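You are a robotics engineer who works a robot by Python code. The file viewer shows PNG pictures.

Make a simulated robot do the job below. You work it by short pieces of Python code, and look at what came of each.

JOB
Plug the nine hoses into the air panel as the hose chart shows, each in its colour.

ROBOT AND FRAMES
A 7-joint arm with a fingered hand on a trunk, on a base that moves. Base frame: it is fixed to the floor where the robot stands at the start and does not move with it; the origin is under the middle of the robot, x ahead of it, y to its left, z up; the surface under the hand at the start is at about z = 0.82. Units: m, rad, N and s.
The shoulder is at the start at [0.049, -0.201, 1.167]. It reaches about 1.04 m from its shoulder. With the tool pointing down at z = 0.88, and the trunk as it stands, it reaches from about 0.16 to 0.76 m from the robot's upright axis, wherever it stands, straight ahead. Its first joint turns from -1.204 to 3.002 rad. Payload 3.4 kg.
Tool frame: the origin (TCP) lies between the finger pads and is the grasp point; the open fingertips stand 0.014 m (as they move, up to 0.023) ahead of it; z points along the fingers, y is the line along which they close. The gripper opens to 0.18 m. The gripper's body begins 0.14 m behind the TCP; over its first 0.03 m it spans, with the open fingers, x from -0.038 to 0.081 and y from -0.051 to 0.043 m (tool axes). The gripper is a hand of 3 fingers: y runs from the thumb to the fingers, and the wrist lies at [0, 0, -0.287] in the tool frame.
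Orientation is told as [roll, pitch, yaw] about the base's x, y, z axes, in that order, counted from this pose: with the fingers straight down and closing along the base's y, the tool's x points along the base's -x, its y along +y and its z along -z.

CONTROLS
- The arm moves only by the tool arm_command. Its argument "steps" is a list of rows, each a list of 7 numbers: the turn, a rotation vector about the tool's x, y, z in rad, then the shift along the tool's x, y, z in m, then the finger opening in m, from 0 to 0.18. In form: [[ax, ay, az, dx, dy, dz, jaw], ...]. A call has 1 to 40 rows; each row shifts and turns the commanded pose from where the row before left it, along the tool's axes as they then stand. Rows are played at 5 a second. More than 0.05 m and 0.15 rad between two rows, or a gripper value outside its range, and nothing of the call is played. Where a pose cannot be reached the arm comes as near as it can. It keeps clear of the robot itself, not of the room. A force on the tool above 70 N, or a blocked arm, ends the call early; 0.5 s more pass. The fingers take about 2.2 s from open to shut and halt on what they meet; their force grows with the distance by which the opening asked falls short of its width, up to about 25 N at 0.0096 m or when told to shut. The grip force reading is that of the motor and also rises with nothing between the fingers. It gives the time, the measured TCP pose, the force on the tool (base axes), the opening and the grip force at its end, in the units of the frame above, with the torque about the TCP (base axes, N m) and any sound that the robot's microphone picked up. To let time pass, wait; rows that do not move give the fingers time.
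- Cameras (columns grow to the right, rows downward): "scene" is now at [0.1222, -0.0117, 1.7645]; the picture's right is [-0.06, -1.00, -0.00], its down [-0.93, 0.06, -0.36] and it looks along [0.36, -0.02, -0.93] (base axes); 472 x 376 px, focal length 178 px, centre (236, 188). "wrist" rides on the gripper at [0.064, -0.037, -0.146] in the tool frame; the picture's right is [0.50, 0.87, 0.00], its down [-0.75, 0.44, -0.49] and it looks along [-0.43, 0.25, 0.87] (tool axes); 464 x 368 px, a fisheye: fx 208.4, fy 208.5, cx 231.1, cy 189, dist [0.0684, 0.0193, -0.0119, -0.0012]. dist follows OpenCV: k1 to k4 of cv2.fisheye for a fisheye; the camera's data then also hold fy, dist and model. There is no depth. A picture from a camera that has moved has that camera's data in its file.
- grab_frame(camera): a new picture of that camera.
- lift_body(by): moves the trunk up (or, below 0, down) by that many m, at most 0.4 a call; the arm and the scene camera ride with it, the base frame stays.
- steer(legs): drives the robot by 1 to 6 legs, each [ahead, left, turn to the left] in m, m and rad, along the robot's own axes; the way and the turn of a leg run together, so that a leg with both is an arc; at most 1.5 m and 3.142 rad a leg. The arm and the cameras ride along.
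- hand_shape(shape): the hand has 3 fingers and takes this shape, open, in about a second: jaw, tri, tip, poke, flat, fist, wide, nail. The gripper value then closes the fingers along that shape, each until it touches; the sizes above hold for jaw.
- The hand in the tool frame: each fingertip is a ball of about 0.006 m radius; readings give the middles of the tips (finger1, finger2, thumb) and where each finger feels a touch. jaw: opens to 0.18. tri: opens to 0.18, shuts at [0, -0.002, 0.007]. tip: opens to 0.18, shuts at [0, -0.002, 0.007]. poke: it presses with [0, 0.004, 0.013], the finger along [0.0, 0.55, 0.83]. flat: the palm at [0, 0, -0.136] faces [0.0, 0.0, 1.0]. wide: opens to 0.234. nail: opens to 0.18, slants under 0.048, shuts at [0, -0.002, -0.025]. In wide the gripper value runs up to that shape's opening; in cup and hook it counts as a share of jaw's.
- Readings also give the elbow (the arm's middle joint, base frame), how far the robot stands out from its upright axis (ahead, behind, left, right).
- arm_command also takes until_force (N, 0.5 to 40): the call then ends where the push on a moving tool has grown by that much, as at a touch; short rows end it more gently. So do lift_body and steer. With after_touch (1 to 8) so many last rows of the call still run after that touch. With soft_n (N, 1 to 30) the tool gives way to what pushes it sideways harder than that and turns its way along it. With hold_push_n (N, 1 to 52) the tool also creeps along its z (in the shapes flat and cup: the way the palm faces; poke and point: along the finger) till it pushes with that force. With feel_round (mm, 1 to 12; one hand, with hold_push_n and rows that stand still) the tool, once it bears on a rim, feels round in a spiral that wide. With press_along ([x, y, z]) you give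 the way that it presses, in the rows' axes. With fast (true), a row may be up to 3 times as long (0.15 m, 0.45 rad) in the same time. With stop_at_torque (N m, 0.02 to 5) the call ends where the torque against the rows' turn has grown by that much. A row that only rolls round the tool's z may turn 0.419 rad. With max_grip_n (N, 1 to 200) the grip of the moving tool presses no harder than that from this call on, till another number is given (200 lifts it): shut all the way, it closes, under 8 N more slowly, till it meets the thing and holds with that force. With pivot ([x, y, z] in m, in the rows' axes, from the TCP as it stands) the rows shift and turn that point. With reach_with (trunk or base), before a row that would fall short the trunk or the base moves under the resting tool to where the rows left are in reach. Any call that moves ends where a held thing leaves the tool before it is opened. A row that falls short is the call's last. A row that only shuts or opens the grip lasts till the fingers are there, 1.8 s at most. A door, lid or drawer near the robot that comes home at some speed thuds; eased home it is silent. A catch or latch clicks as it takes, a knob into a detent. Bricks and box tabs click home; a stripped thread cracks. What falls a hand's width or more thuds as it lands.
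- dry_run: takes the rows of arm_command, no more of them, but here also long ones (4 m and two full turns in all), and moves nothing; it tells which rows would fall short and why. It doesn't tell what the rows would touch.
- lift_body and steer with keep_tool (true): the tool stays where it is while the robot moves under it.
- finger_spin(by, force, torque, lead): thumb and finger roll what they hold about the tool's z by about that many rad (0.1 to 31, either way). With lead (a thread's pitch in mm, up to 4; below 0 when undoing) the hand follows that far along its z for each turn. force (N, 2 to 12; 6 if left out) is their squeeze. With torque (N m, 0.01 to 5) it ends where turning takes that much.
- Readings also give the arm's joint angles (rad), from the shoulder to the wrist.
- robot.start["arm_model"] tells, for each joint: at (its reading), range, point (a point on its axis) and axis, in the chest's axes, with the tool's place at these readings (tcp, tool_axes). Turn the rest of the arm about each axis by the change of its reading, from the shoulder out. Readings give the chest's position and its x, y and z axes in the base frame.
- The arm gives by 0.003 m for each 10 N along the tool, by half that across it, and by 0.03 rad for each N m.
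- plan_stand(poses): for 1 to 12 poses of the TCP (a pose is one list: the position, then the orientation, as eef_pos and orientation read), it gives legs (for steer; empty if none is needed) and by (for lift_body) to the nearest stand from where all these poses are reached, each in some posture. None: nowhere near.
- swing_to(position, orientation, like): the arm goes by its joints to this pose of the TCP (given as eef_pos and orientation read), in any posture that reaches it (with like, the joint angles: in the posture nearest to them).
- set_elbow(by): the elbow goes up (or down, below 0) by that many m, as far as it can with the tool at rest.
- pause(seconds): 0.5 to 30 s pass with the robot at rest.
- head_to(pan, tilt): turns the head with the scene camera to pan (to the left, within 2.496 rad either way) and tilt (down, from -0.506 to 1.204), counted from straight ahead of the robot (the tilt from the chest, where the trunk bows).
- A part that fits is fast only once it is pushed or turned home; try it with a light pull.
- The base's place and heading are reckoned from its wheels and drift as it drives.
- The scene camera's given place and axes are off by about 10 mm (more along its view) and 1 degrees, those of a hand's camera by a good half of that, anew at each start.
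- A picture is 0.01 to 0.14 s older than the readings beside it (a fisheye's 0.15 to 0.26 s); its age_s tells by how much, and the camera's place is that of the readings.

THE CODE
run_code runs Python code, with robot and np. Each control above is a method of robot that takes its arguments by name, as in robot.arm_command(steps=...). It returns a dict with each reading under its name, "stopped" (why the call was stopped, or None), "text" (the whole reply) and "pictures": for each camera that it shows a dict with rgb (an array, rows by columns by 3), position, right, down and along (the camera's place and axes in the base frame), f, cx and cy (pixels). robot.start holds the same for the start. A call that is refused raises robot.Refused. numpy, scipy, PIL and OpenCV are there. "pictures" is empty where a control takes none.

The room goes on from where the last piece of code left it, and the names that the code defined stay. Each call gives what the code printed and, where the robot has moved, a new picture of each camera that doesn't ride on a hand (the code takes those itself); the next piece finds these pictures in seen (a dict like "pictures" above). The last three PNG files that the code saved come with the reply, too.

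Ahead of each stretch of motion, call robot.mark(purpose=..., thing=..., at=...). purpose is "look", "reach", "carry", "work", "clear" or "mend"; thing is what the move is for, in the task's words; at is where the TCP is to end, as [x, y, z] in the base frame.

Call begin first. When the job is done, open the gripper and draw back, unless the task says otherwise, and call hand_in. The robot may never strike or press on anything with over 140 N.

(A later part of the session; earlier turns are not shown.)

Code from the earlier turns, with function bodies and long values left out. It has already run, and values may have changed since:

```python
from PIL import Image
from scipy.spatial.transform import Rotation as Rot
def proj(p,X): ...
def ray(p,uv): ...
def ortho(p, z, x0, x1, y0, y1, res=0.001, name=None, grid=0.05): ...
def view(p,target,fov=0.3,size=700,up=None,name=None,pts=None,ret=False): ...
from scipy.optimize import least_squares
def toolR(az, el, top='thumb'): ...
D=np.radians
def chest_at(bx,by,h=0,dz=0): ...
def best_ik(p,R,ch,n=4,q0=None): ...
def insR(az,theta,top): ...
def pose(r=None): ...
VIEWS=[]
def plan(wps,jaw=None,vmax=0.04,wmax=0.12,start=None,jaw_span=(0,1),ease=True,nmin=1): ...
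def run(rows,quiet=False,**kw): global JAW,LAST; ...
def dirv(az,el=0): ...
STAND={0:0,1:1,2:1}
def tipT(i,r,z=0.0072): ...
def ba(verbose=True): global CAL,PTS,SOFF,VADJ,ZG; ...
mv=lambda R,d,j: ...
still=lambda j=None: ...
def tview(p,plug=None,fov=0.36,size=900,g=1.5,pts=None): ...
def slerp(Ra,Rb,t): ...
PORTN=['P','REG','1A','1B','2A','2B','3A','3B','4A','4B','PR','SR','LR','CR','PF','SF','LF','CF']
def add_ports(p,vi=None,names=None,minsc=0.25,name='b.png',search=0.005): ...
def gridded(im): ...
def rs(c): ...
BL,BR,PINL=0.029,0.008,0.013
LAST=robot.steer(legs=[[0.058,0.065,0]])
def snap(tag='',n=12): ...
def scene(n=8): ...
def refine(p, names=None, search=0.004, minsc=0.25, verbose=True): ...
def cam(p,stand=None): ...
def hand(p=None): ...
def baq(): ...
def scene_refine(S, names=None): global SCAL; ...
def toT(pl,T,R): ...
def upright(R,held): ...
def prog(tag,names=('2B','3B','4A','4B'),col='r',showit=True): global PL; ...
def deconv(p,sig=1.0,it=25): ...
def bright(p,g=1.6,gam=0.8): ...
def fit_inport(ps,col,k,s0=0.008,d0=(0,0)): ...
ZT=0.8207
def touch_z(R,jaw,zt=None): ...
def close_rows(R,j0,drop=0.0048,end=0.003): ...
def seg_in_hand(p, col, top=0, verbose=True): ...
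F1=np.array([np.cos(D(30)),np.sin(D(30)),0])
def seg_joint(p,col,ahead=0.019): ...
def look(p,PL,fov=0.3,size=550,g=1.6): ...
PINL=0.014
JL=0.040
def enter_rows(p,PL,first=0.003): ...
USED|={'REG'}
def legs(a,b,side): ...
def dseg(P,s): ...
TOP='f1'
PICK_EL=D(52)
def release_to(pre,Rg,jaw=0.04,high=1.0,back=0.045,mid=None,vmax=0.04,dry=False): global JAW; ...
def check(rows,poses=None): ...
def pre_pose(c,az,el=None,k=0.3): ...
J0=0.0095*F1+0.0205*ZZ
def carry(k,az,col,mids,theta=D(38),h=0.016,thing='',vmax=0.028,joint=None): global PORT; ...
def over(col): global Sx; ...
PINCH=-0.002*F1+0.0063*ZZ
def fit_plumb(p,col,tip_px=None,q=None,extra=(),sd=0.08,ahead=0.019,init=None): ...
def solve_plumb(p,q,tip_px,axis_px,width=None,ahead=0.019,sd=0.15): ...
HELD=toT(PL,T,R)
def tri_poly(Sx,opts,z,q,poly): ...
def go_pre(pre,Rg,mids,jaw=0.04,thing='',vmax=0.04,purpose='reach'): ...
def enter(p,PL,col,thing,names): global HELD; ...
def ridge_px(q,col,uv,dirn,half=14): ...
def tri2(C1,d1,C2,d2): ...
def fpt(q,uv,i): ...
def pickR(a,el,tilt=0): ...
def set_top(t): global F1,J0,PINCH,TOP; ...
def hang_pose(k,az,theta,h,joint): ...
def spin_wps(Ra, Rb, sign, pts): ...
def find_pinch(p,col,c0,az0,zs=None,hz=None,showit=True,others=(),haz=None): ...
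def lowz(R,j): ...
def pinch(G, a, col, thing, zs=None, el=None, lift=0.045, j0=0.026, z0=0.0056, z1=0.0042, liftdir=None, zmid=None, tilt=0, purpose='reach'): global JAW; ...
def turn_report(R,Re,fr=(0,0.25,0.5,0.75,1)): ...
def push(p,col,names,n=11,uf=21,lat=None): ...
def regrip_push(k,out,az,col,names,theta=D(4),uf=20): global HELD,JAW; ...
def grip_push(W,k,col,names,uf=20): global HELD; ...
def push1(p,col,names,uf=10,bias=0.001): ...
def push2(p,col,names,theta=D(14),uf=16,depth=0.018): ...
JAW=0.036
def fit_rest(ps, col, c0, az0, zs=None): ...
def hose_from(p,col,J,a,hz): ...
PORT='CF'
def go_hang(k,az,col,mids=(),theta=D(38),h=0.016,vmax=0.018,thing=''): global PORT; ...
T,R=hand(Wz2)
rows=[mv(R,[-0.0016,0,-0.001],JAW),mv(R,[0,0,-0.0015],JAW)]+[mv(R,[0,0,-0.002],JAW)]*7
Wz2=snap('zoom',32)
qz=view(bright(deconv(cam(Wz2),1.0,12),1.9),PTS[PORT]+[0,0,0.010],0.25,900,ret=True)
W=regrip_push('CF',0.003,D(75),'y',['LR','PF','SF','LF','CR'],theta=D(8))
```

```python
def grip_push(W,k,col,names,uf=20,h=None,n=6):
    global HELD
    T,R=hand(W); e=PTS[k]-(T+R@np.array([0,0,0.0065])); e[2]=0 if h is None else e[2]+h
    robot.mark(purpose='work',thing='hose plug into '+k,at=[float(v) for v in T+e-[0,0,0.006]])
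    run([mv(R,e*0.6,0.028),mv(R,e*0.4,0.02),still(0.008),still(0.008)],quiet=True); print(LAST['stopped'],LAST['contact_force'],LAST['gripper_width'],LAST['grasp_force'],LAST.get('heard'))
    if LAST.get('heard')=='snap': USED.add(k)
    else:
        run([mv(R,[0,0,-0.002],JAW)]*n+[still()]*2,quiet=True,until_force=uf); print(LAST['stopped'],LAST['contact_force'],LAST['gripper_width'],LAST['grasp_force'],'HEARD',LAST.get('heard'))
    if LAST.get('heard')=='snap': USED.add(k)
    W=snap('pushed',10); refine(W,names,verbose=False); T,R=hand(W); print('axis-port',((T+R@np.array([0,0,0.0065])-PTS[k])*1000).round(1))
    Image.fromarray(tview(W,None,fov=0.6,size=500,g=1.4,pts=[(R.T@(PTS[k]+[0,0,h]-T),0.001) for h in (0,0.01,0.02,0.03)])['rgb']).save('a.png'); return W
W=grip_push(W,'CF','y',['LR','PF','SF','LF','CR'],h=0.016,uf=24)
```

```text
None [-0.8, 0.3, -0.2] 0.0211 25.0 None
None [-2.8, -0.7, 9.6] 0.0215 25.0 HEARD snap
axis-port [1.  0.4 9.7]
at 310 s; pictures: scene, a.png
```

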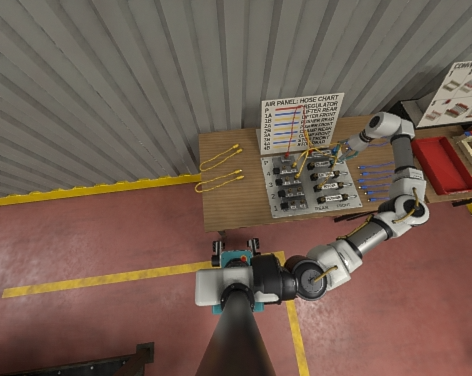

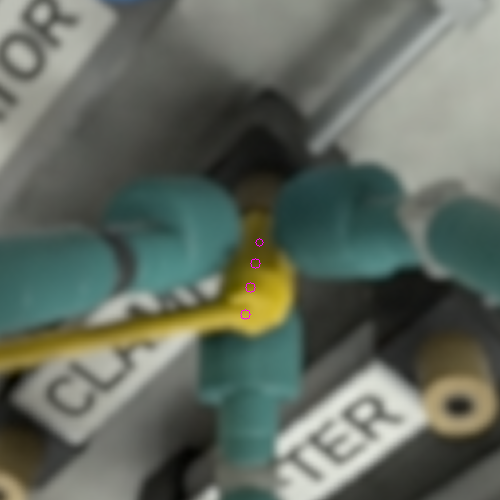

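```python
print(USED, LAST['joint angles'])
def tipsR(az,top,kind): return toolR(D(az),PICK_EL,top) if kind=='p' else insR(D(az),D(38),top)
tests=[('pick1',[0.46,-0.345,0.835],93,'p'),('pick3',[0.615,-0.35,0.835],93,'p'),('pick4',[0.79,-0.32,0.835],93,'p'),('CR',PTS['CR']+[0,0,0.07],-25,'i'),('SF',PTS['SF']+[0,0,0.07],10,'i'),('PR',PTS['PR']+[0,0,0.07],-40,'i'),('4A',PTS['4A']+[0,0,0.07],-45,'i'),('1A',PTS['1A']+[0,0,0.07],-45,'i'),('2nd-n',[0.56,-0.26,0.835],-50,'p'),('2nd-f',[0.5,-0.28,0.835],-150,'p')]
for bx,by in [(0.097,0.1),(0.097,0.0),(0.097,-0.1)]:
    ch=chest_at(bx,by,0,0); print(bx,by)
    for nm_,P,az,kind in tests:
        out=[]
        for top in ('f1','thumb'):
            r=best_ik(np.array(P),tipsR(az,top,kind),ch,6,np.array([1.7,1.2,-1.7,1.6,-1.2,1.3,0]))
            out.append(r)
        print('  ',nm_,[(np.round(r[0],2),None if r[1] is None else np.round(r[1],2).tolist()) if r else None for r in out])
```

```text
{'REG', 'SR', 'P', '3B', 'CF', '4B'} [1.792, 1.197, -1.756, 0.941, -1.367, 1.548, -0.527]
0.097 0.1
   pick1 [(np.float64(0.67), [1.11, 1.7, -1.48, 1.55, -0.82, 1.34, 2.17]), (np.float64(0.67), [1.06, 1.7, -1.44, 1.55, -0.81, 1.33, -2.03])]
   pick3 [(np.float64(0.53), [1.51, 1.29, -1.79, 1.06, -0.79, 1.48, 2.18]), (np.float64(0.52), [1.48, 1.29, -1.74, 1.06, -0.81, 1.49, -2.01])]
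   pick4 [(np.int64(-1), None), (np.int64(-1), None)]
   CR [(np.float64(0.14), [1.83, 0.62, -1.61, 2.05, -2.07, 1.74, 2.86]), (np.float64(0.47), [2.1, 0.55, -1.93, 2.04, -1.93, 1.51, -1.21])]
   SF [(np.int64(-1), None), (np.int64(-1), None)]
   PR [(np.float64(0.08), [2.28, 0.3, -1.97, 2.43, -1.59, 1.62, -2.52]), (np.float64(0.08), [2.29, 0.29, -1.97, 2.43, -1.59, 1.61, -0.43])]
   4A [(np.float64(0.03), [2.12, -0.03, -1.98, 1.55, -1.6, 1.61, -2.97]), (np.float64(0.37), [2.11, -0.03, -1.97, 1.55, -1.61, 1.62, -0.88])]
   1A [(np.float64(0.26), [2.24, -0.14, -1.86, 2.02, -1.4, 1.65, -2.44]), (np.float64(0.27), [2.24, -0.14, -1.86, 2.02, -1.4, 1.65, -0.35])]
   2nd-n [(np.float64(0.22), [1.85, 1.15, -2.0, 2.3, -2.28, 1.64, -0.02]), (np.float64(0.21), [1.67, 1.18, -1.8, 2.3, -2.32, 1.7, 2.02])]
   2nd-f [(np.float64(0.16), [1.83, 0.95, -2.1, 1.56, -1.44, 1.84, 1.09]), (np.int64(-1), None)]
0.097 0.0
   pick1 [(np.float64(0.6), [1.19, 1.69, -1.53, 1.81, -0.9, 1.18, 2.4]), (np.float64(0.7), [1.5, 1.69, -1.81, 1.81, -0.94, 1.21, -1.76])]
   pick3 [(np.float64(0.61), [1.56, 1.3, -1.82, 1.36, -0.83, 1.29, 2.39]), (np.float64(0.69), [1.43, 1.3, -1.66, 1.35, -0.87, 1.32, -1.78])]
   pick4 [(np.float64(0.48), [1.52, 0.73, -1.85, 0.51, -0.66, 1.52, 2.22]), (np.float64(0.48), [1.52, 0.73, -1.87, 0.51, -0.65, 1.52, -1.97])]
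   CR [(np.float64(0.05), [1.8, 0.34, -1.58, 1.89, -2.06, 1.82, 2.95]), (np.float64(0.48), [2.09, 0.27, -1.9, 1.87, -1.85, 1.53, -1.12])]
   SF [(np.int64(-1), None), (np.int64(-1), None)]
   PR [(np.int64(-1), None), (np.float64(0.31), [2.27, 0.02, -1.9, 2.2, -1.49, 1.61, -0.4])]
   4A [(np.int64(-1), None), (np.float64(0.15), [2.01, -0.25, -1.87, 1.24, -1.65, 1.72, -0.94])]
   1A [(np.float64(0.05), [2.2, -0.35, -1.82, 1.71, -1.37, 1.71, -2.53]), (np.float64(0.05), [2.22, -0.35, -1.83, 1.71, -1.35, 1.69, -0.44])]
   2nd-n [(np.float64(0.26), [1.92, 0.75, -2.1, 2.25, -2.11, 1.67, 0.32]), (np.float64(0.25), [1.79, 0.81, -1.95, 2.26, -2.16, 1.76, 2.35])]
   2nd-f [(np.float64(0.21), [1.81, 0.77, -2.09, 1.6, -1.31, 1.79, 1.29]), (np.float64(0.11), [1.74, 0.79, -1.99, 1.59, -1.36, 1.85, -2.89])]
0.097 -0.1
   pick1 [(np.float64(0.45), [-0.24, 1.91, -0.35, 2.06, -0.62, 0.74, 2.34]), (np.float64(0.51), [1.52, 1.6, -1.84, 2.01, -1.03, 1.04, -1.51])]
   pick3 [(np.float64(0.39), [1.54, 1.24, -1.8, 1.55, -0.89, 1.14, 2.61]), (np.float64(0.84), [1.43, 1.24, -1.65, 1.55, -0.94, 1.17, -1.56])]
   pick4 [(np.float64(0.56), [1.52, 0.74, -1.77, 0.81, -0.76, 1.34, 2.45]), (np.float64(0.61), [1.44, 0.74, -1.57, 0.79, -0.91, 1.4, -1.71])]
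   CR [(np.float64(0.0), [1.84, 0.07, -1.63, 1.66, -2.01, 1.79, 3.0]), (np.float64(0.42), [2.06, 0.02, -1.87, 1.64, -1.79, 1.56, -1.1])]
   SF [(np.float64(0.04), [1.88, 0.68, -1.59, 2.47, -2.04, 1.55, 2.69]), (np.float64(0.04), [2.04, 0.65, -1.74, 2.47, -2.01, 1.44, -1.43])]
   PR [(np.int64(-1), None), (np.float64(0.2), [2.24, -0.2, -1.85, 1.93, -1.43, 1.64, -0.45])]
   4A [(np.int64(-1), None), (np.int64(-1), None)]
   1A [(np.int64(-1), None), (np.int64(-1), None)]
   2nd-n [(np.float64(0.36), [1.94, 0.39, -2.1, 2.12, -1.93, 1.65, 0.52]), (np.float64(0.3), [1.88, 0.43, -2.04, 2.13, -1.97, 1.71, 2.58])]
   2nd-f [(np.float64(0.28), [1.81, 0.55, -2.1, 1.56, -1.17, 1.73, 1.43]), (np.float64(0.17), [1.68, 0.59, -1.92, 1.55, -1.28, 1.84, -2.72])]
at 310 s; pictures: none, as the robot has not moved
```

```python
tests=[('p1',[0.46,-0.345,0.835],93,'p'),('p4',[0.79,-0.32,0.835],93,'p'),('p4b',[0.72,-0.30,0.835],93,'p')]+[(k+'%d'%a,PTS[k]+[0,0,0.07],a,'i') for k,a in [('CR',-25),('CR',0),('LR',-40),('SF',-30),('SF',10),('PR',-40),('PR',0),('4A',-45),('3A',-45),('1A',-45),('1A',0)]]+[('2n',[0.56,-0.26,0.835],-50,'p'),('2n2',[0.48,-0.26,0.835],-50,'p'),('2f',[0.5,-0.28,0.835],-150,'p')]
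print([t[0] for t in tests])
for bx,by,dz in [(0.097,0.03,0),(0.097,0.03,0.08),(0.097,0.03,0.15),(0.05,0.03,0.05),(0.097,0.08,0.08),(0.03,0.1,0.0)]:
    ch=chest_at(bx,by,0,dz); out=[]
    for nm_,P,az,kind in tests:
        r=best_ik(np.array(P),tipsR(az,'thumb' if nm_[:2] not in('2n','2f') else 'f1',kind),ch,3,np.array([1.9,0.6,-1.8,1.8,-1.5,1.4,-1 if nm_[:2] not in('2n','2f') else 0.5])); out.append(round(float(r[0]),2))
    print(bx,by,dz,out)
```

```text
['p1', 'p4', 'p4b', 'CR-25', 'CR0', 'LR-40', 'SF-30', 'SF10', 'PR-40', 'PR0', '4A-45', '3A-45', '1A-45', '1A0', '2n', '2n2', '2f']
0.097 0.03 0 [0.77, 0.25, 0.6, 0.49, 0.41, 0.41, 0.09, -1.0, 0.24, -1.0, 0.21, 0.2, 0.11, 0.28, 0.24, 0.02, 0.2]
0.097 0.03 0.08 [0.85, -1.0, 0.69, 0.53, 0.41, 0.44, 0.1, -1.0, 0.26, -1.0, 0.19, 0.17, 0.06, 0.21, 0.32, 0.12, 0.26]
0.097 0.03 0.15 [0.89, -1.0, 0.65, 0.54, 0.45, 0.45, 0.15, -1.0, 0.32, -1.0, 0.18, 0.17, 0.05, 0.19, 0.4, 0.25, 0.34]
0.05 0.03 0.05 [0.83, -1.0, 0.55, 0.56, 0.55, 0.44, 0.21, 0.07, 0.33, -1.0, 0.22, 0.21, 0.13, 0.34, 0.41, 0.2, 0.21]
0.097 0.08 0.08 [0.84, -1.0, 0.54, 0.51, 0.35, 0.42, 0.04, -1.0, 0.14, -1.0, 0.31, 0.3, 0.15, 0.15, 0.3, 0.09, 0.25]
0.03 0.1 0.0 [0.6, -1.0, -1.0, 0.54, 0.55, 0.41, 0.21, 0.18, 0.23, -1.0, 0.38, 0.38, 0.33, 0.2, 0.42, 0.18, 0.15]
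at 310 s; pictures: none, as the robot has not moved
```

```python
T,R=hand(W); set_top('thumb')
Rg=toolR(D(93),PICK_EL,'thumb')
r1=[mv(R,[0,0,0.004],0.024),mv(R,[0,0,0.004],0.036)]; JAW=0.036; T1=T+[0,0,0.005]
Rh=toolR(D(90),D(74),'thumb')
wps=spin_wps(R,Rh,0,[(T[0]-0.001,T[1]-0.005,0.935,0.03),(T[0]-0.015,T[1]-0.05,0.96,0.35),(0.62,-0.245,0.975,1.0)])
rows,poses=plan(wps,start=(T1,R),vmax=0.025,wmax=0.12)
if check(r1+rows,poses):
    robot.mark(purpose='clear',thing='yellow hose at CLAMP FRONT',at=[0.62,-0.245,0.975]); run(r1+rows+[still()],quiet=True); print(LAST['stopped'],LAST['eef_pos'],LAST.get('heard'),LAST['joint angles'])
Sx=scene(); Wl_=snap('after CF',10); refine(Wl_)
Image.fromarray(np.hstack([view(bright(cam(Sx),1.2),[0.62,-0.05,0.93],0.65,700,up=[1,0,0]),view(bright(cam(Wl_),1.3),[0.63,-0.05,0.93],1.6,700,up=[1,0,0])])).save('s.png')
print(SOFF,STAND)
```

```text
roll -1.31
16 every row is in reach | model: end [ 1.83  0.96 -1.65  0.03 -1.45  1.89 -2.47] err 0.0037
None [0.6223, -0.2495, 0.9721] None [1.899, 1.056, -1.81, 0.241, -1.316, 1.869, -2.365]
ports ['1B', '2B', 'LR', 'CR', 'PF', 'LF'] adj [-0.   2.4  0.7  0.8 -0.8 -0.5] rms px 0.16
{0: array([ 0.00081256,  0.00307155, -0.00504437]), 1: array([-1.93885292e-04, -4.02642320e-05, -8.84740237e-04]), 2: array([0., 0., 0.])} {0: 0, 1: 1, 2: 1, 3: 1, 4: 1, 5: 1, 6: 1, 7: 2, 8: 2}
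at 314 s; pictures: scene, s.png
```

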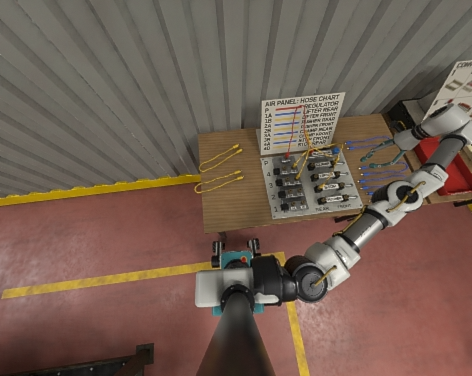

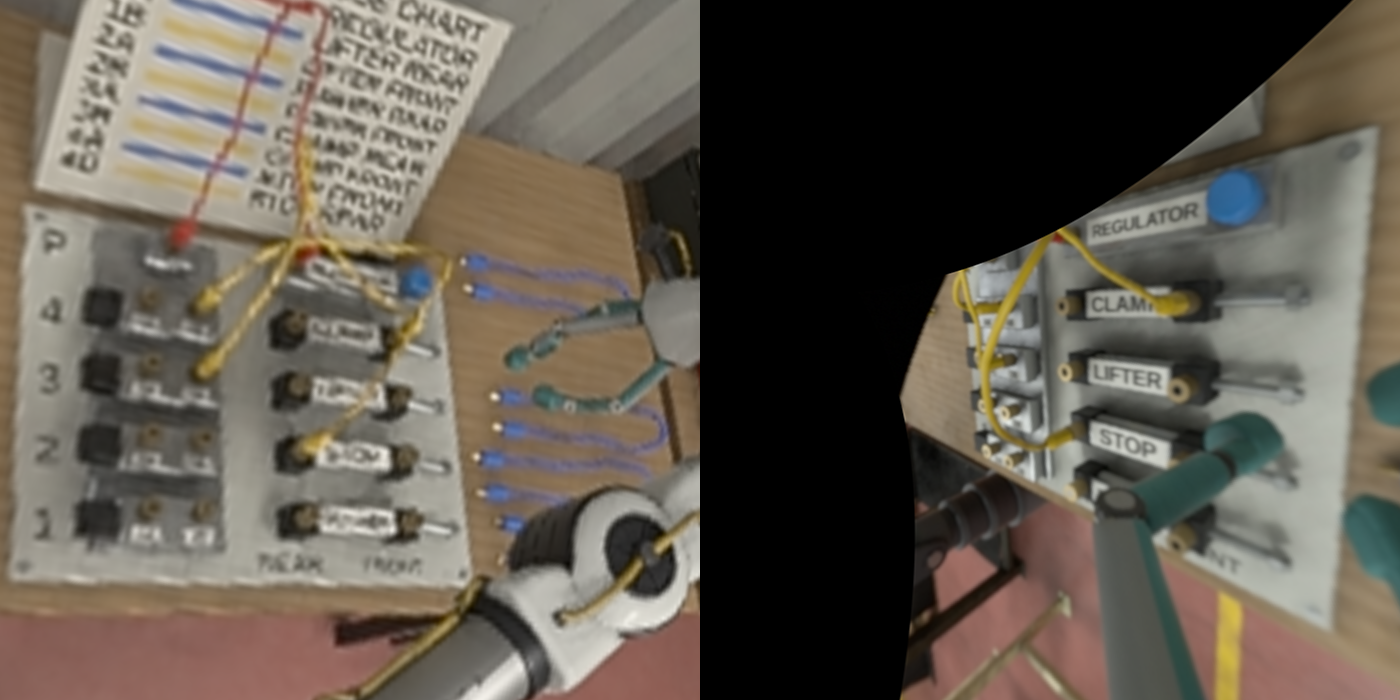

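```python
S_left=Sx
robot.mark(purpose='reach',thing='blue hose for STOP FRONT',at=[0.535,-0.33,0.84])
LAST=robot.steer(legs=[[-0.003,-0.405,0.0]],keep_tool=True); print(LAST['text'])
```

```text
clock: 322.6
eef_pos: [0.6235, -0.2393, 0.9711]
orientation: [-0.279, -0.003, -3.139]
contact_force: [0.0, 0.4, -0.2]
wrist_torque: [-0.03, -0.02, 0.0]
gripper_width: 0.0368
grasp_force: 0.0
shape: jaw
fingertips: [[0.0215, 0.0117, 0.007], [-0.0211, 0.0122, 0.007], [-0.0001, -0.0256, 0.007]]
joint angles: [1.876, 1.159, -1.676, 1.635, -1.237, 1.531, -1.094]
elbow: [0.3209, -0.502, 1.2042]
trunk travel left (down, up): [-0.276, 0.266]
robot x, y, heading: [0.0941, 0.0421, -0.01]
stands out: [0.615, 0.289, 0.26, 0.618]
chest position: [0.1258, 0.0354, 1.1708]
chest axes: [[0.9952, -0.0028, -0.0975], [0.0033, 1.0, 0.0055], [0.0975, -0.0058, 0.9952]]
head pan, tilt: [-0.065, 1.201]
at 323 s; pictures: scene
```

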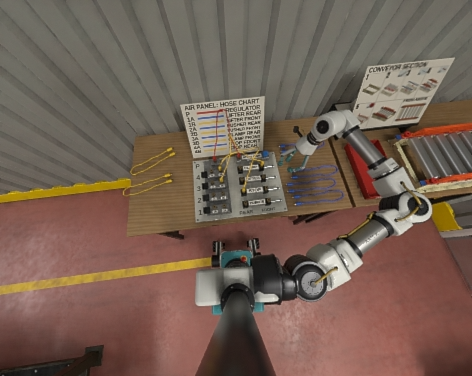

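```python
CUR=3; SOFF[3]=np.zeros(3); S_right=scene(); 
o=ortho(bright(cam(S_right),1.2),0.8277,0.38,0.90,-0.62,-0.10,0.0007,'o.png',0.05)
```

```text
at 323 s; pictures: o.png
```

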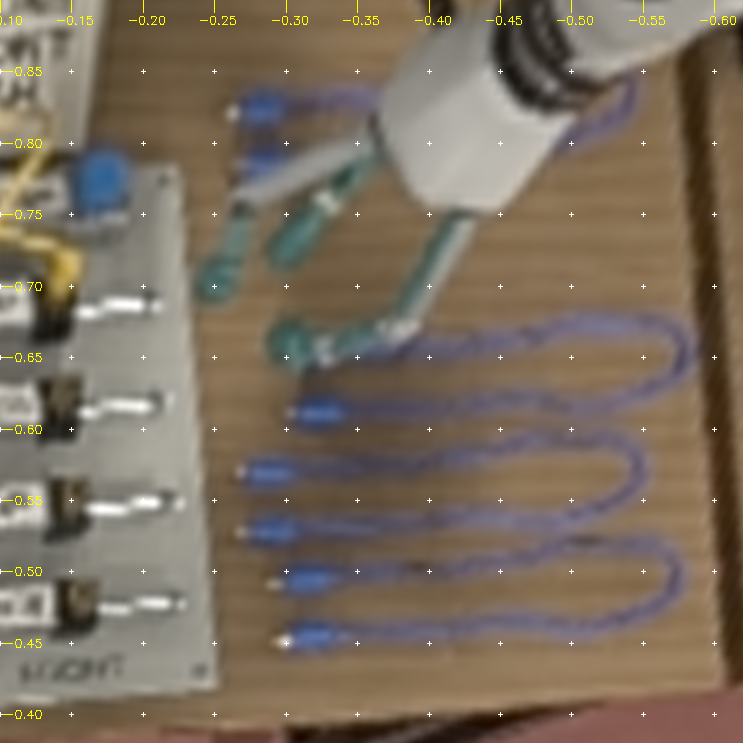

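```python
T,R=pose(); c1=np.array([0.787,-0.283,0.8277]); az1=D(93)
pre,Rg=pre_pose(c1-dirv(az1)*0.018,az1,k=0.27); print(pre)
rows,poses=plan([(np.array([0.72,-0.295,0.955]),slerp(R,Rg,0.6)),(pre+[0,0,0.022],slerp(R,Rg,0.97)),(pre,Rg)],jaw=0.036,start=(T,R),vmax=0.035,wmax=0.12)
if check(rows,poses):
    robot.mark(purpose='reach',thing='blue hose for STOP FRONT',at=[float(v) for v in pre]); run(rows+[still()]*3,quiet=True); print(LAST['stopped'],LAST['eef_pos'],LAST['joint angles'])
    W=snap('pre',12)
    Image.fromarray(tview(W,None,fov=1.8,size=800,g=1.3)['rgb']).save('s.png')
    G,a=find_pinch(W,'b',c1,az1)
```

```text
[ 0.806611   -0.32805753  0.87652156]
10 would fall short: row 8, 9 (row 8: the arm is stretched; short by 0.005 m and 0.0 rad; the last pose is in reach with the trunk moved by -0.05 m; with reach_with the robot looks for a place from which the rows are in reach) | model: end [ 1.54  0.53 -2.57  0.03  0.17  1.79 -2.16] err 0.0964
at 323 s; pictures: scene
```

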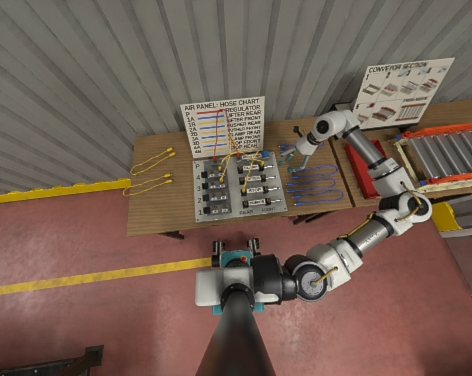

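```python
pre=np.array([0.793,-0.322,0.866])
rows,poses=plan([(np.array([0.71,-0.29,0.95]),slerp(R,Rg,0.6)),(pre+[-0.005,0,0.022],slerp(R,Rg,0.97)),(pre,Rg)],jaw=0.04,start=(T,R),vmax=0.035,wmax=0.12)
r_,_=plan([(np.array([0.789,-0.314,0.832]),Rg)],start=(pre,Rg),vmax=0.015)
if check(rows+r_,poses):
    robot.mark(purpose='reach',thing='blue hose for STOP FRONT',at=[float(v) for v in pre]); run(rows+[still(0.04)]*3,quiet=True); print(LAST['stopped'],LAST['eef_pos'],LAST['joint angles'])
    W=snap('pre',12)
    Image.fromarray(tview(W,None,fov=1.8,size=800,g=1.3)['rgb']).save('s.png')
    G,a=find_pinch(W,'b',c1,az1)
```

```text
14 every row is in reach | model: end [ 1.49  0.55 -1.8   0.03 -0.71  1.78 -2.14] err 0.0037
None [0.7958, -0.3234, 0.8667] [1.506, 0.616, -1.635, 0.166, -0.864, 1.745, -2.073]
plug [ 0.7837 -0.2905  0.8277] az 95 hose az 96 pinch [ 0.7864 -0.3214  0.8262] cost 9.5
at 325 s; pictures: scene, s.png, a.png
```

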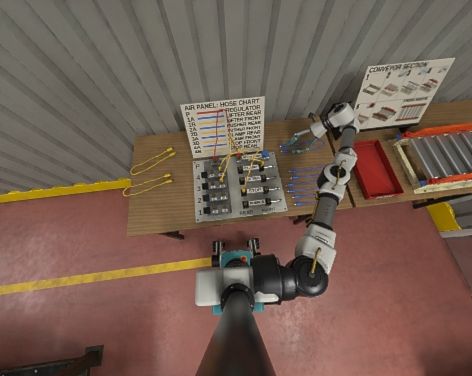

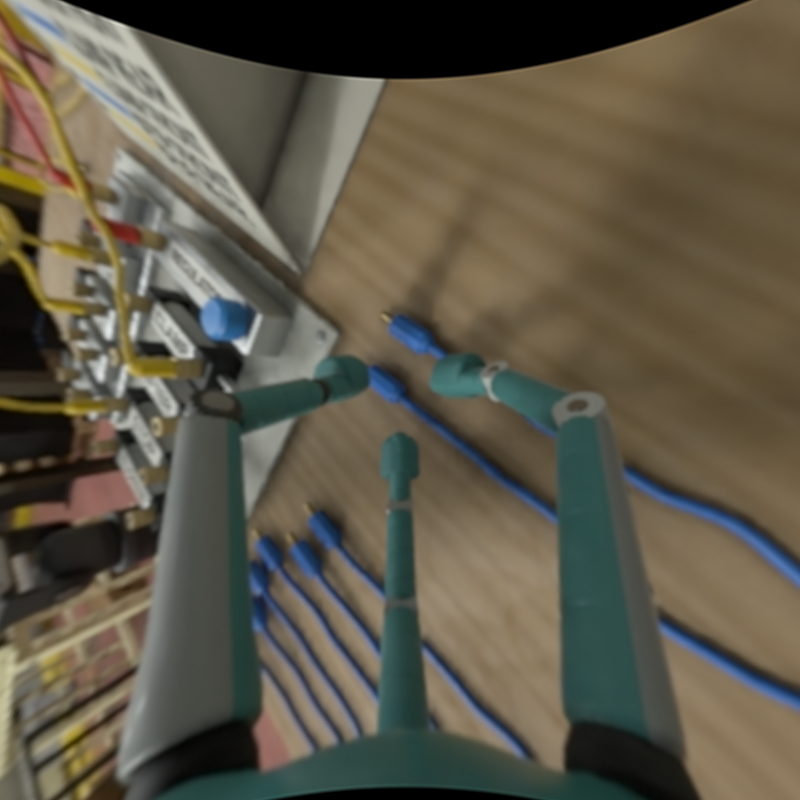

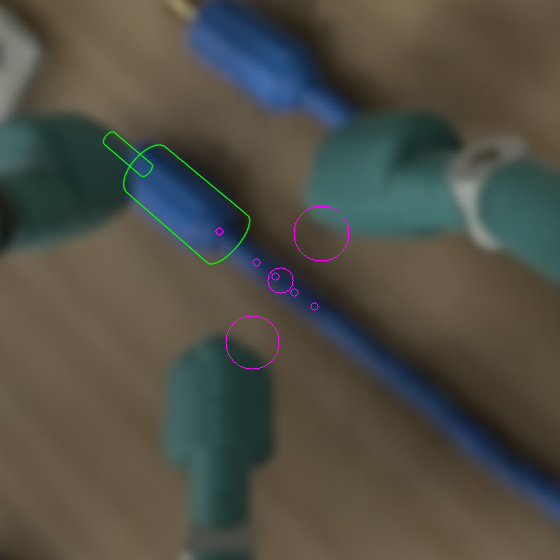

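```python
def pinch(G,a,col,thing,zs=None,el=None,lift=0.045,j0=0.026,z0=0.0047,dz=0.0010,liftdir=None,zmid=None,tilt=0,purpose='reach',feel=True):
    # z0: height of the lowest tip's middle over the surface before closing; dz: further sinking while closing
    global JAW
    T,R=hand(); el=el or PICK_EL; Rg=pickR(a,el,tilt); P=np.array(G,float); zs=ZT if zs is None else zs
    l=np.cross([0,0,1.],dirv(a)); pair=[i for i in range(3) if (tipT(i,1,0)@F1)<0]
    mid=Rg@(tipT(pair[0],0.0098,0.007)+tipT(pair[1],0.0098,0.007))/2; P=P-l*(mid@l)
    P[2]=(zs+z0 if zmid is None else zmid)-lowz(Rg,j0)
    r1,_=plan([(P+[0,0,0.018],Rg),(P+[0,0,0.003],Rg)],jaw=j0,start=(T,R),vmax=0.014,wmax=0.1)
    for r in r1: r[6]=j0
    r1+=[mv(Rg,[0,0,-0.003],j0),still(j0),still(j0)]
    if not check(r1): return False
    robot.mark(purpose=purpose,thing=thing,at=[float(v) for v in P]); run(r1,quiet=True); fz=LAST['mean force'][2]; print(LAST['stopped'],'touch',LAST['mean force'],'z',LAST['eef_pos'][2],round(P[2],4))
    if LAST['stopped']: return False
    corr=0
    if feel and zmid is None:
        for k in range(2):
            if fz>0.6: break
            run([mv(Rg,[0,0,-0.0015],j0),still(j0),still(j0)],quiet=True); fz=LAST['mean force'][2]; print('  lower',LAST['mean force'],LAST['eef_pos'][2])
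        if fz>9: print('blocked'); return False
        corr=max(fz-2,-1.5)*0.0003
    js=np.linspace(j0,0.007,5); zz=np.linspace(0,-dz,5)-np.array([lowz(Rg,j) for j in js]); zz[1:]+=corr
    run([mv(Rg,[0,0,zz[i+1]-zz[i]],js[i+1]) for i in range(4)]+[still(0.003)]*2,quiet=True); print(LAST['stopped'],'w',LAST['gripper_width'],'grip',LAST['grasp_force'],'F',LAST['contact_force'],LAST['fingertips'],LAST['clock'])
    if LAST['stopped'] or LAST['gripper_width']<0.004 or LAST['grasp_force']<9: return False
    v=np.array(liftdir if liftdir is not None else [0,0,1.])*lift
    robot.mark(purpose='carry',thing=thing,at=[float(x) for x in P+v])
    run([mv(Rg,v*w,JAW) for w in (0.15,0.33,0.34,0.18)]+[still(),still()],quiet=True); print(LAST['stopped'],'w',LAST['gripper_width'],'grip',LAST['grasp_force'],LAST['fingertips'],LAST['joint angles'])
    W=snap('lifted')
    Image.fromarray(tview(W,fov=0.9,size=500,g=1.3)['rgb']).save('a.png'); return True
ok=pinch(G,a,'b','blue hose for STOP FRONT',liftdir=[-0.35,0.2,1.0])
```

```text
8 every row is in reach
None touch [-0.12, -1.13, 3.67] z 0.8385 0.8369
None w 0.0099 grip 24.9 F [0.6, 0.6, 2.4] [[0.0051, 0.0019, 0.005], [-0.0061, 0.0017, 0.0055], [-0.0001, -0.0068, 0.0038]] 329.4
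None w 0.0099 grip 25.1 [[0.0051, 0.0019, 0.005], [-0.0061, 0.003, 0.006], [0.0, -0.0049, 0.0036]] [1.604, 0.81, -1.859, 0.593, -0.702, 1.595, -1.972]
at 331 s; pictures: scene, a.png
```

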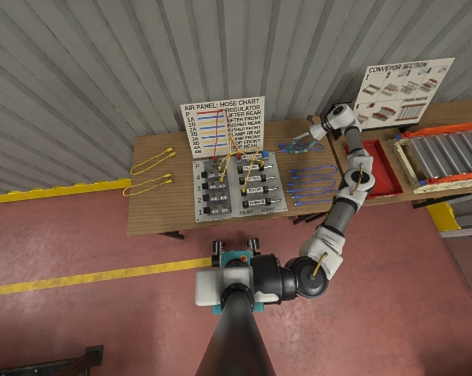

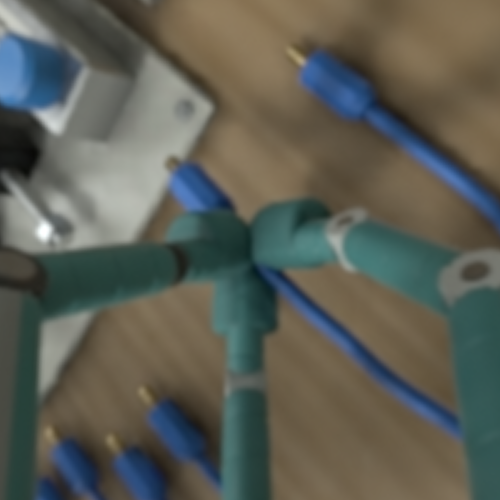

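```python
Wp_=[v for v in VIEWS if v.get('tag')=='pre'][-1]; T,R=hand(Wp_); qa_=tview(Wp_,None,fov=1.8,size=800); C=np.array(cam(Wp_)['position']); d=R@ray(qa_,(321,335)); print(C+d*(0.828-C[2])/d[2],PTS['sFR'])
Wl2=VIEWS[-1]; T,R=hand(Wl2); qa_=tview(Wl2,None,fov=0.9,size=500); C=np.array(cam(Wl2)['position']); d=R@ray(qa_,(184,106)); print(C+d*(0.828-C[2])/d[2])
ims=[]
for k in ('SF','1A','4A'):
    ims.append(view(bright(cam(S_right),1.3),PTS[k],0.12,300,up=[1,0,0],pts=[(PTS[k],0.002)]))
Image.fromarray(np.hstack(ims)).save('a.png')
turn_report(R,insR(D(-25),D(38),TOP),(0,0.33,0.66,1))
```

```text
[ 0.77408549 -0.21599058  0.828     ] [ 0.77185077 -0.2165337   0.82701563]
[ 0.7727996  -0.21546441  0.828     ]
t 0.00 body az  -84 el  52 | hose exit az  -84 el  13 | cam [ 0.07 -0.05  0.14]
t 0.33 body az  -99 el  74 | hose exit az  -72 el  37 | cam [0.03 0.02 0.16]
t 0.66 body az  171 el  74 | hose exit az  -63 el  62 | cam [-0.02  0.08  0.14]
t 1.00 body az  155 el  52 | hose exit az  -25 el  89 | cam [-0.08  0.11  0.09]
at 331 s; pictures: a.png
```

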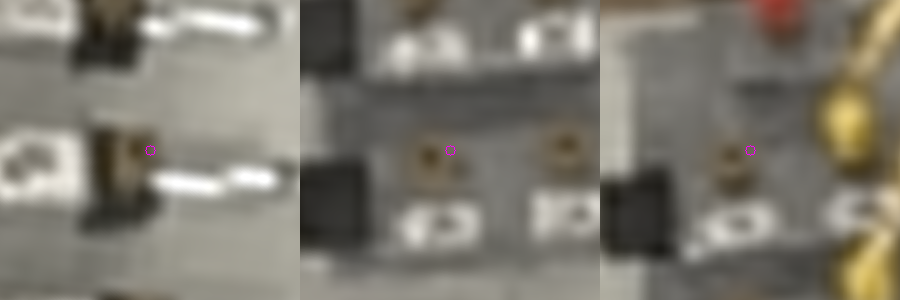

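```python
W_=carry('SF',D(-25),'b',[(0.70,-0.29,0.955,0.3),(0.595,-0.225,0.985,0.72)],thing='blue hose to STOP FRONT')
vi=add_ports(W_,search=0.007,names=[k for k in PORTN if k not in USED])
```

```text
18 every row is in reach | model: end [ 2.1   0.78 -1.83  2.46 -1.92  1.7  -1.06] err 0.0000
None w 0.01 grip 25.3 F [0.01, -0.23, -0.63]
ports ['LR', 'CR', 'PF', 'SF', 'LF'] adj [-1.8 -3.5  0.7 -2.4  0.6  0.7] rms px 0.15
LR [1.8 3.9] 1.09 | CR [1.2 3.6] 0.67 | PF [1.6 4.6] 1.56 | SF [1.4 4.8] 0.94 | LF [0.9 4.4] 0.74 |
at 335 s; pictures: scene, s.png, b.png
```

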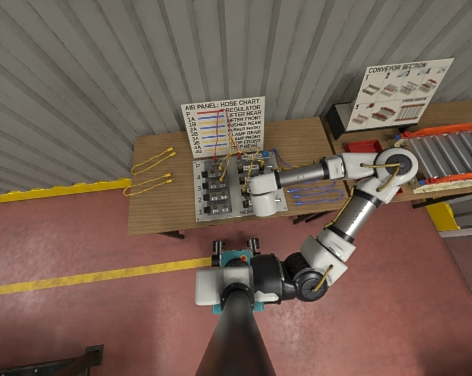

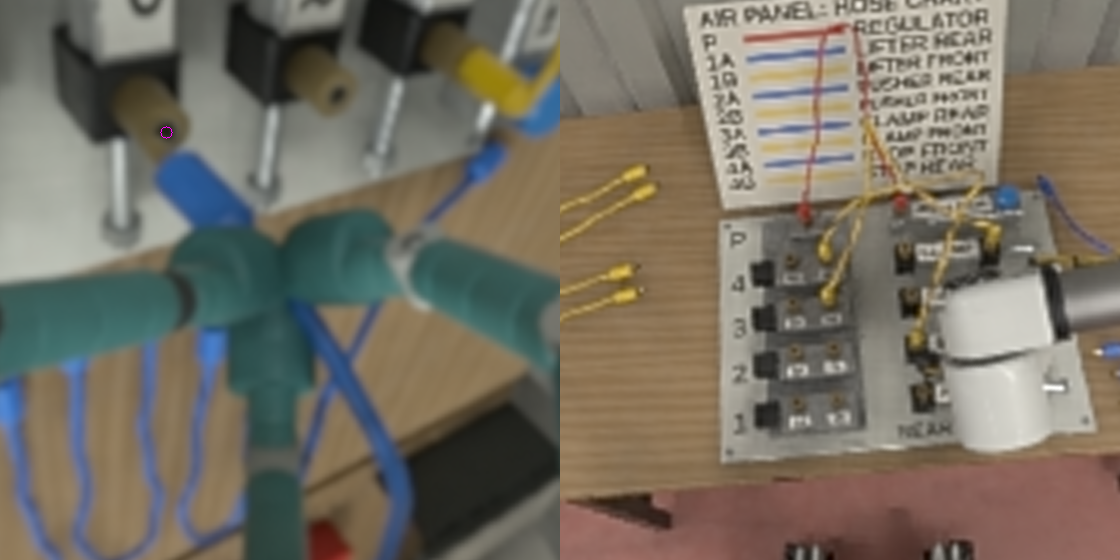

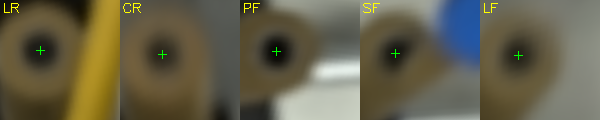

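```python
baq(); refine(W_)
for ah in (0.019,0.023,0.027): PL=fit_plumb(W_,'b',ahead=ah)
PL=fit_plumb(W_,'b',ahead=0.024); q=look(W_,PL,g=1.8)
```

```text
view 9 over SF rms px 0.06 max SF 0.1 adj [-0.  -0.   0.2 -0.2 -0.3  0.1]
 tip [ 0.25 -0.14]
 tip [-0.47  0.47]
CAL mm/mrad [ -1.8   0.6 -11.5   2.7   2.8  -5.3] +- [0.7 0.7 1.2 2.  2.5 2.6]
stands {0: array([-1.4, -0.5, -1.8]), 1: array([-2.5, -3.7,  2.5]), 2: array([-2.2, -3.6,  3.5]), 3: array([0., 0., 0.])}
{'P': 0.8817, 'REG': 0.8819, 'c': 0.8822, 'p': 0.8272, 's': 0.8269, 'v': 0.8815} [0.8 1.  0.9 0.7 1.  0.8]
ports ['LR', 'CR', 'PF', 'SF', 'LF'] adj [-0.1 -0.   0.3 -0.2 -0.4  0.1] rms px 0.05
joint in hand [  8.8 -17.8   6.2] dir [-0.108  0.01  -0.994] tip-port [-18.2  12.2  23.8] 10.27
joint in hand [  9.8 -18.7   3.4] dir [-0.063 -0.031 -0.998] tip-port [-18.2  12.5  25.3] 10.05
joint in hand [ 12.  -20.3  -2.7] dir [ 0.009 -0.097 -0.995] tip-port [-18.9  13.9  29.2] 10.43
joint in hand [ 10.4 -19.2   1.8] dir [-0.039 -0.053 -0.998] tip-port [-18.2  12.7  26.2] 10.11
at 335 s; pictures: a.png
```

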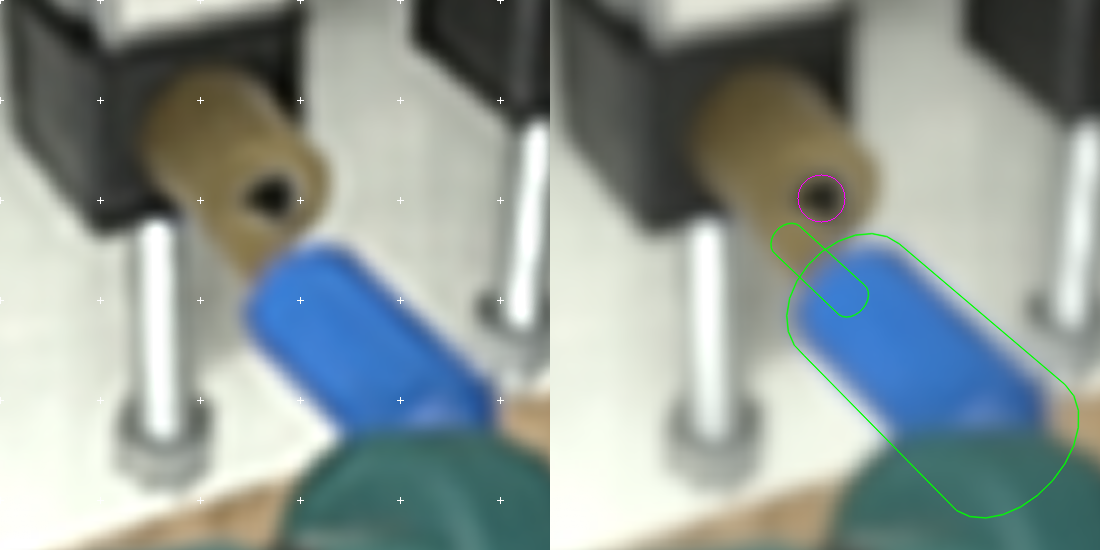

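```python
Wz=snap('zoom',32); Wz['adj']=W_['adj']
T,R=hand(W_); tg=T+R@J0+[0,0,-0.04]
qz=view(bright(deconv(cam(Wz),1.0,12),1.9),tg,0.28,900,ret=True); Image.fromarray(gridded(qz['rgb'])).save('a.png')
print(proj(qz,PTS[PORT]),[(h,proj(qz,T+R@J0+[0,0,-h]).round()) for h in (0,0.02,0.04,0.046)])
```

```text
[386.44098773 285.73019431] [(0, array([761., 798.])), (0.02, array([594., 611.])), (0.04, array([450., 450.])), (0.046, array([410., 406.]))]
at 335 s; pictures: a.png
```

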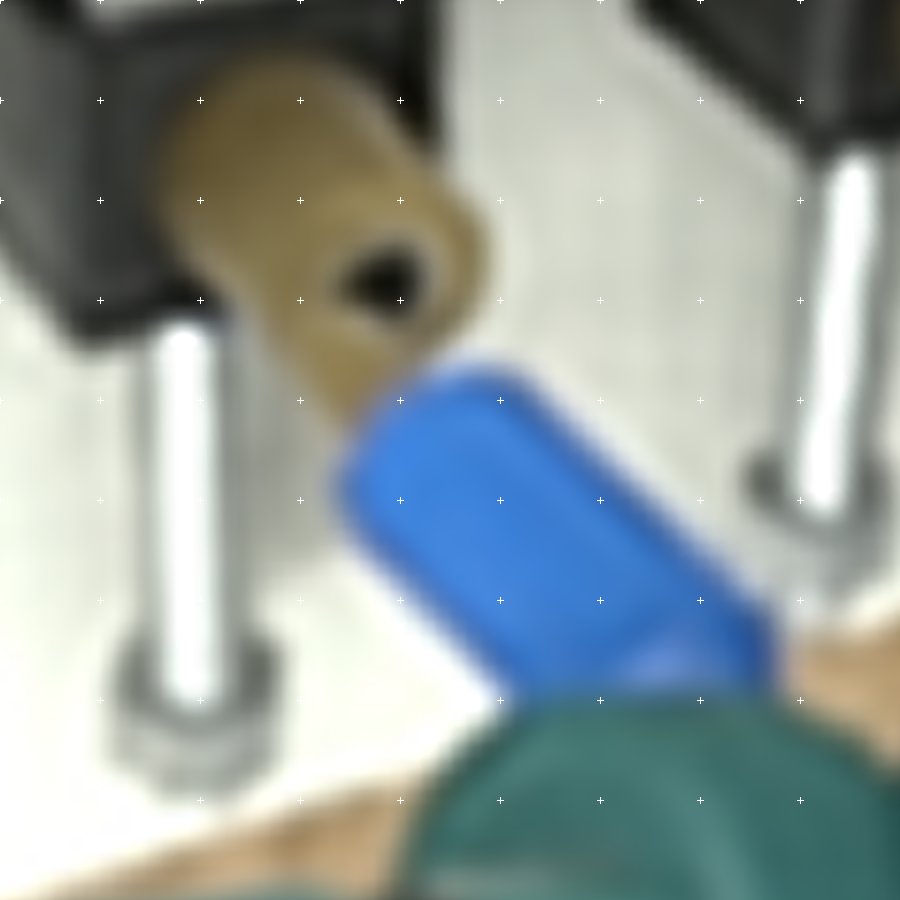

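```python
def solve2(p,q,tip_px,axis_px,joint_px=None,ahead=0.019,sa=0.003,alpha=D(42),sal=D(7),sd=0.1):
    T,R=hand(p); JC=JL-PINL-BL/2; V=np.cross([0,0,1.],F1)
    def un(x):
        s=np.sin(x[1])*F1+np.cos(x[1])*np.array([0,0,1.])+x[2]*V; s/=np.linalg.norm(s); j=T+R@(PINCH+s*x[0]); d=np.array([x[3],x[4],-1.]); d/=np.linalg.norm(d); return j,d,R@s
    def r(x):
        j,d,s=un(x); a=proj(q,j+d*(JL-0.002)); b=proj(q,j); n=np.array([-(b-a)[1],(b-a)[0]])/np.linalg.norm(b-a); k=q['f']/1820
        out=np.r_[(a-np.array(tip_px))/(3*k),(np.array(axis_px)-a)@n/(5*k),(x[0]-ahead)/sa,(x[1]-alpha)/sal,x[2]/0.15,(x[3:]-0.4*s[:2])/sd]
        return out if joint_px is None else np.r_[out,(b-np.array(joint_px))/(10*k)]
    o=least_squares(r,[ahead,alpha,0,0,0],x_scale=[1e-3,0.05,0.05,0.05,0.05]); x=o.x; j,d,s=un(x); c=j+d*JC
    C=np.linalg.inv(o.jac.T@o.jac); f=lambda x:(lambda j,d,s:j+d*JL)(*un(x)); Jt=np.array([(f(x+np.eye(5)[i]*1e-5)-f(x))/1e-5 for i in range(5)]).T
    print('seg %.1f mm alpha %.0f lat %.2f'%(x[0]*1000,np.degrees(x[1]),x[2]),'dir',d.round(3),'tip-port',((j+d*JL-PTS[PORT])*1000).round(1),'sd',(np.sqrt(np.diag(Jt@C@Jt.T))*1000).round(1),'cost',round(2*o.cost,1)); return c,d
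for ah in (0.020,0.026): PL=solve2(W_,qz,(348,355),(560,570),(680,680),ahead=ah)
PL=solve2(W_,qz,(348,355),(560,570),(680,680),ahead=0.023); q=look(W_,PL,g=1.8)
```

```text
seg 24.8 mm alpha 48 lat 0.12 dir [-0.101  0.064 -0.993] tip-port [-10.2   4.2  11.7] sd [1.2 1.5 2. ] cost 4.7
seg 26.7 mm alpha 45 lat 0.08 dir [-0.095  0.057 -0.994] tip-port [-9.   2.7  9.5] sd [1.2 1.5 2.1] cost 1.1
seg 25.7 mm alpha 47 lat 0.10 dir [-0.098  0.06  -0.993] tip-port [-9.6  3.5 10.7] sd [1.2 1.5 2.1] cost 2.2
at 335 s; pictures: a.png
```

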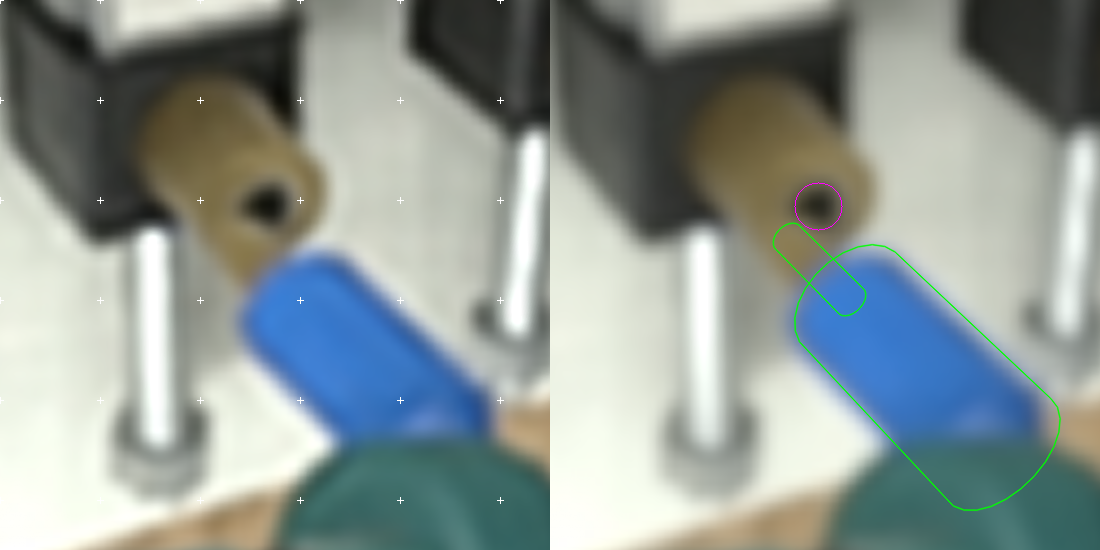

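```python
NM=['LR','CR','PF','LF']
W=enter(W_,PL,'b','blue hose plug into STOP FRONT',NM)
def zoom(p=None,fov=0.22,size=700,g=1.9,h=0.008):
    Wz=snap('zoom',24)
    if p is not None and p.get('adj') is not None: Wz['adj']=p['adj']
    qz=view(bright(deconv(cam(Wz),1.0,12),g),PTS[PORT]+[0,0,h],fov,size,ret=True); Image.fromarray(gridded(qz['rgb'])).save('z.png')
    print('hole px',proj(qz,PTS[PORT]).round(),'per mm x,y,z',[(proj(qz,PTS[PORT]+np.eye(3)[i]*0.001)-proj(qz,PTS[PORT])).round(1).tolist() for i in range(3)]); return qz
qz=zoom(W)
```

```text
None [0.32, -0.54, 0.74] 0.0099 24.6
if rigid: tip-port [ 0.7 -0.5 -3.5]
hole px [297. 290.] per mm x,y,z [[13.3, -2.7], [0.9, -12.7], [6.5, 7.3]]
at 337 s; pictures: scene, a.png, z.png
```

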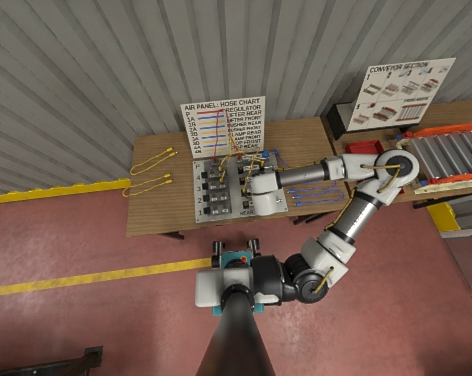

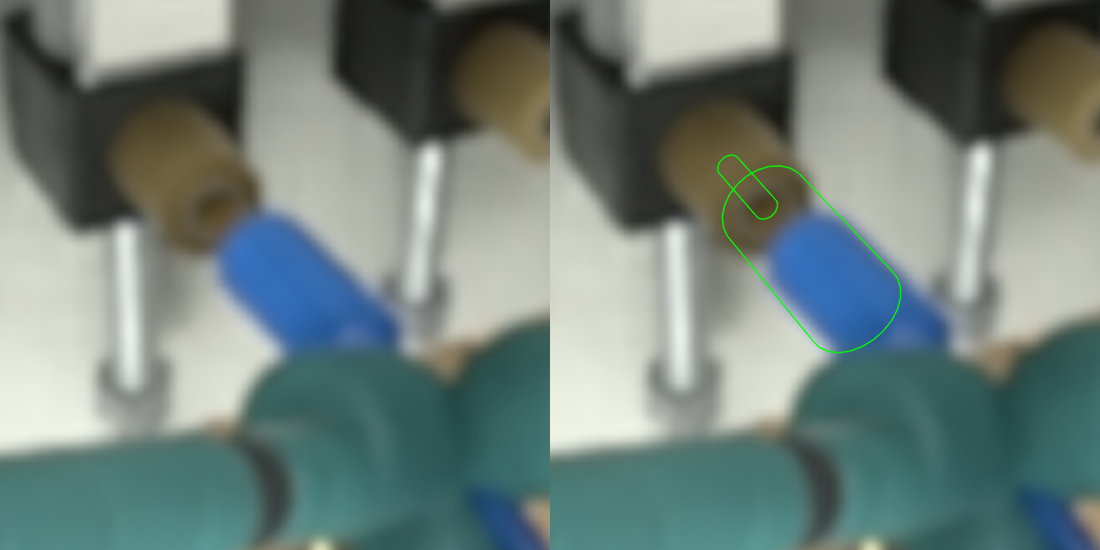

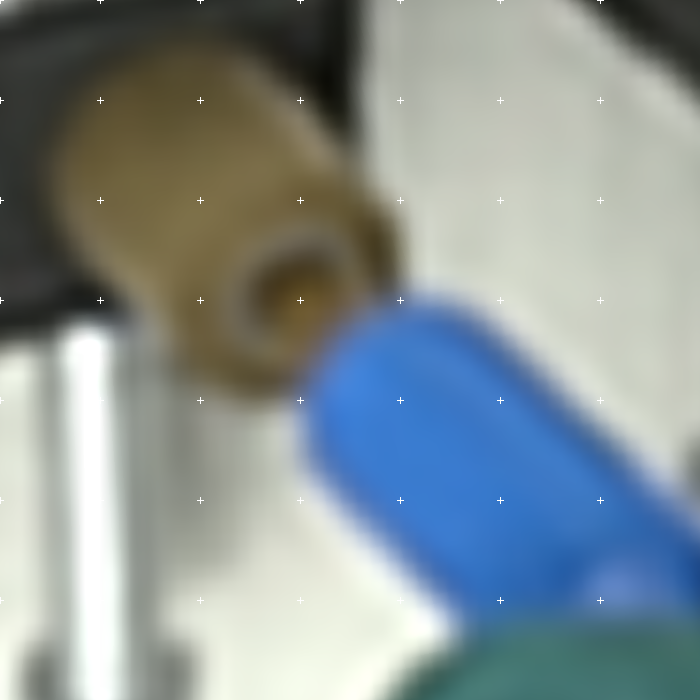

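```python
def rel_rows(poses,T,R):
    rows=[]
    for Tn,Rn in poses:
        rows.append([float(v) for v in (*Rot.from_matrix(R.T@Rn).as_rotvec(),*(R.T@(Tn-T)),JAW)]); T,R=Tn,Rn
    return rows
def push1(p,col,names,uf=10,n=4,part=1.0):
    T,R=hand(p); Pp=PTS[PORT]; v=T+R@PINCH-Pp; ax=np.cross(v/np.linalg.norm(v),[0,0,1.])*part; print('lean',np.degrees(np.linalg.norm(ax)).round(1),(v*1000).round(1))
    poses=[]
    for i in (1,2,3):
        M=Rot.from_rotvec(ax*i/3).as_matrix(); poses.append((Pp+M@(T-Pp)-[0,0,0.0011*i],M@R))
    rows=rel_rows(poses,T,R)+[mv(poses[-1][1],[0,0,-0.002],JAW)]*n
    if not check(rows): return p
    run(rows+[still(),still()],quiet=True,until_force=uf); print(LAST['stopped'],LAST.get('mean force'),LAST['contact_force'],LAST['gripper_width'],LAST['grasp_force'],'HEARD',LAST.get('heard'))
    if LAST.get('heard')=='snap': USED.add(PORT)
    W=prog(PORT+' push',names=names,col=col); T,R=hand(W); print('pinch-port',((T+R@PINCH-PTS[PORT])*1000).round(1),LAST['fingertips']); return W
W=push1(W,'b',NM,n=5)
```

```text
lean 8.9 [ 6.9 -6.7 61.5]
8 every row is in reach
None [0.25, -0.25, 10.25] [-0.3, -0.2, 10.7] 0.0102 24.9 HEARD None
if rigid: tip-port [  0.8  -0.4 -13.6]
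pinch-port [-0.5  0.4 52.1] [[0.0061, 0.0036, 0.0045], [-0.0068, 0.0033, 0.0056], [-0.0001, -0.0028, 0.0032]]
at 340 s; pictures: scene, a.png
```

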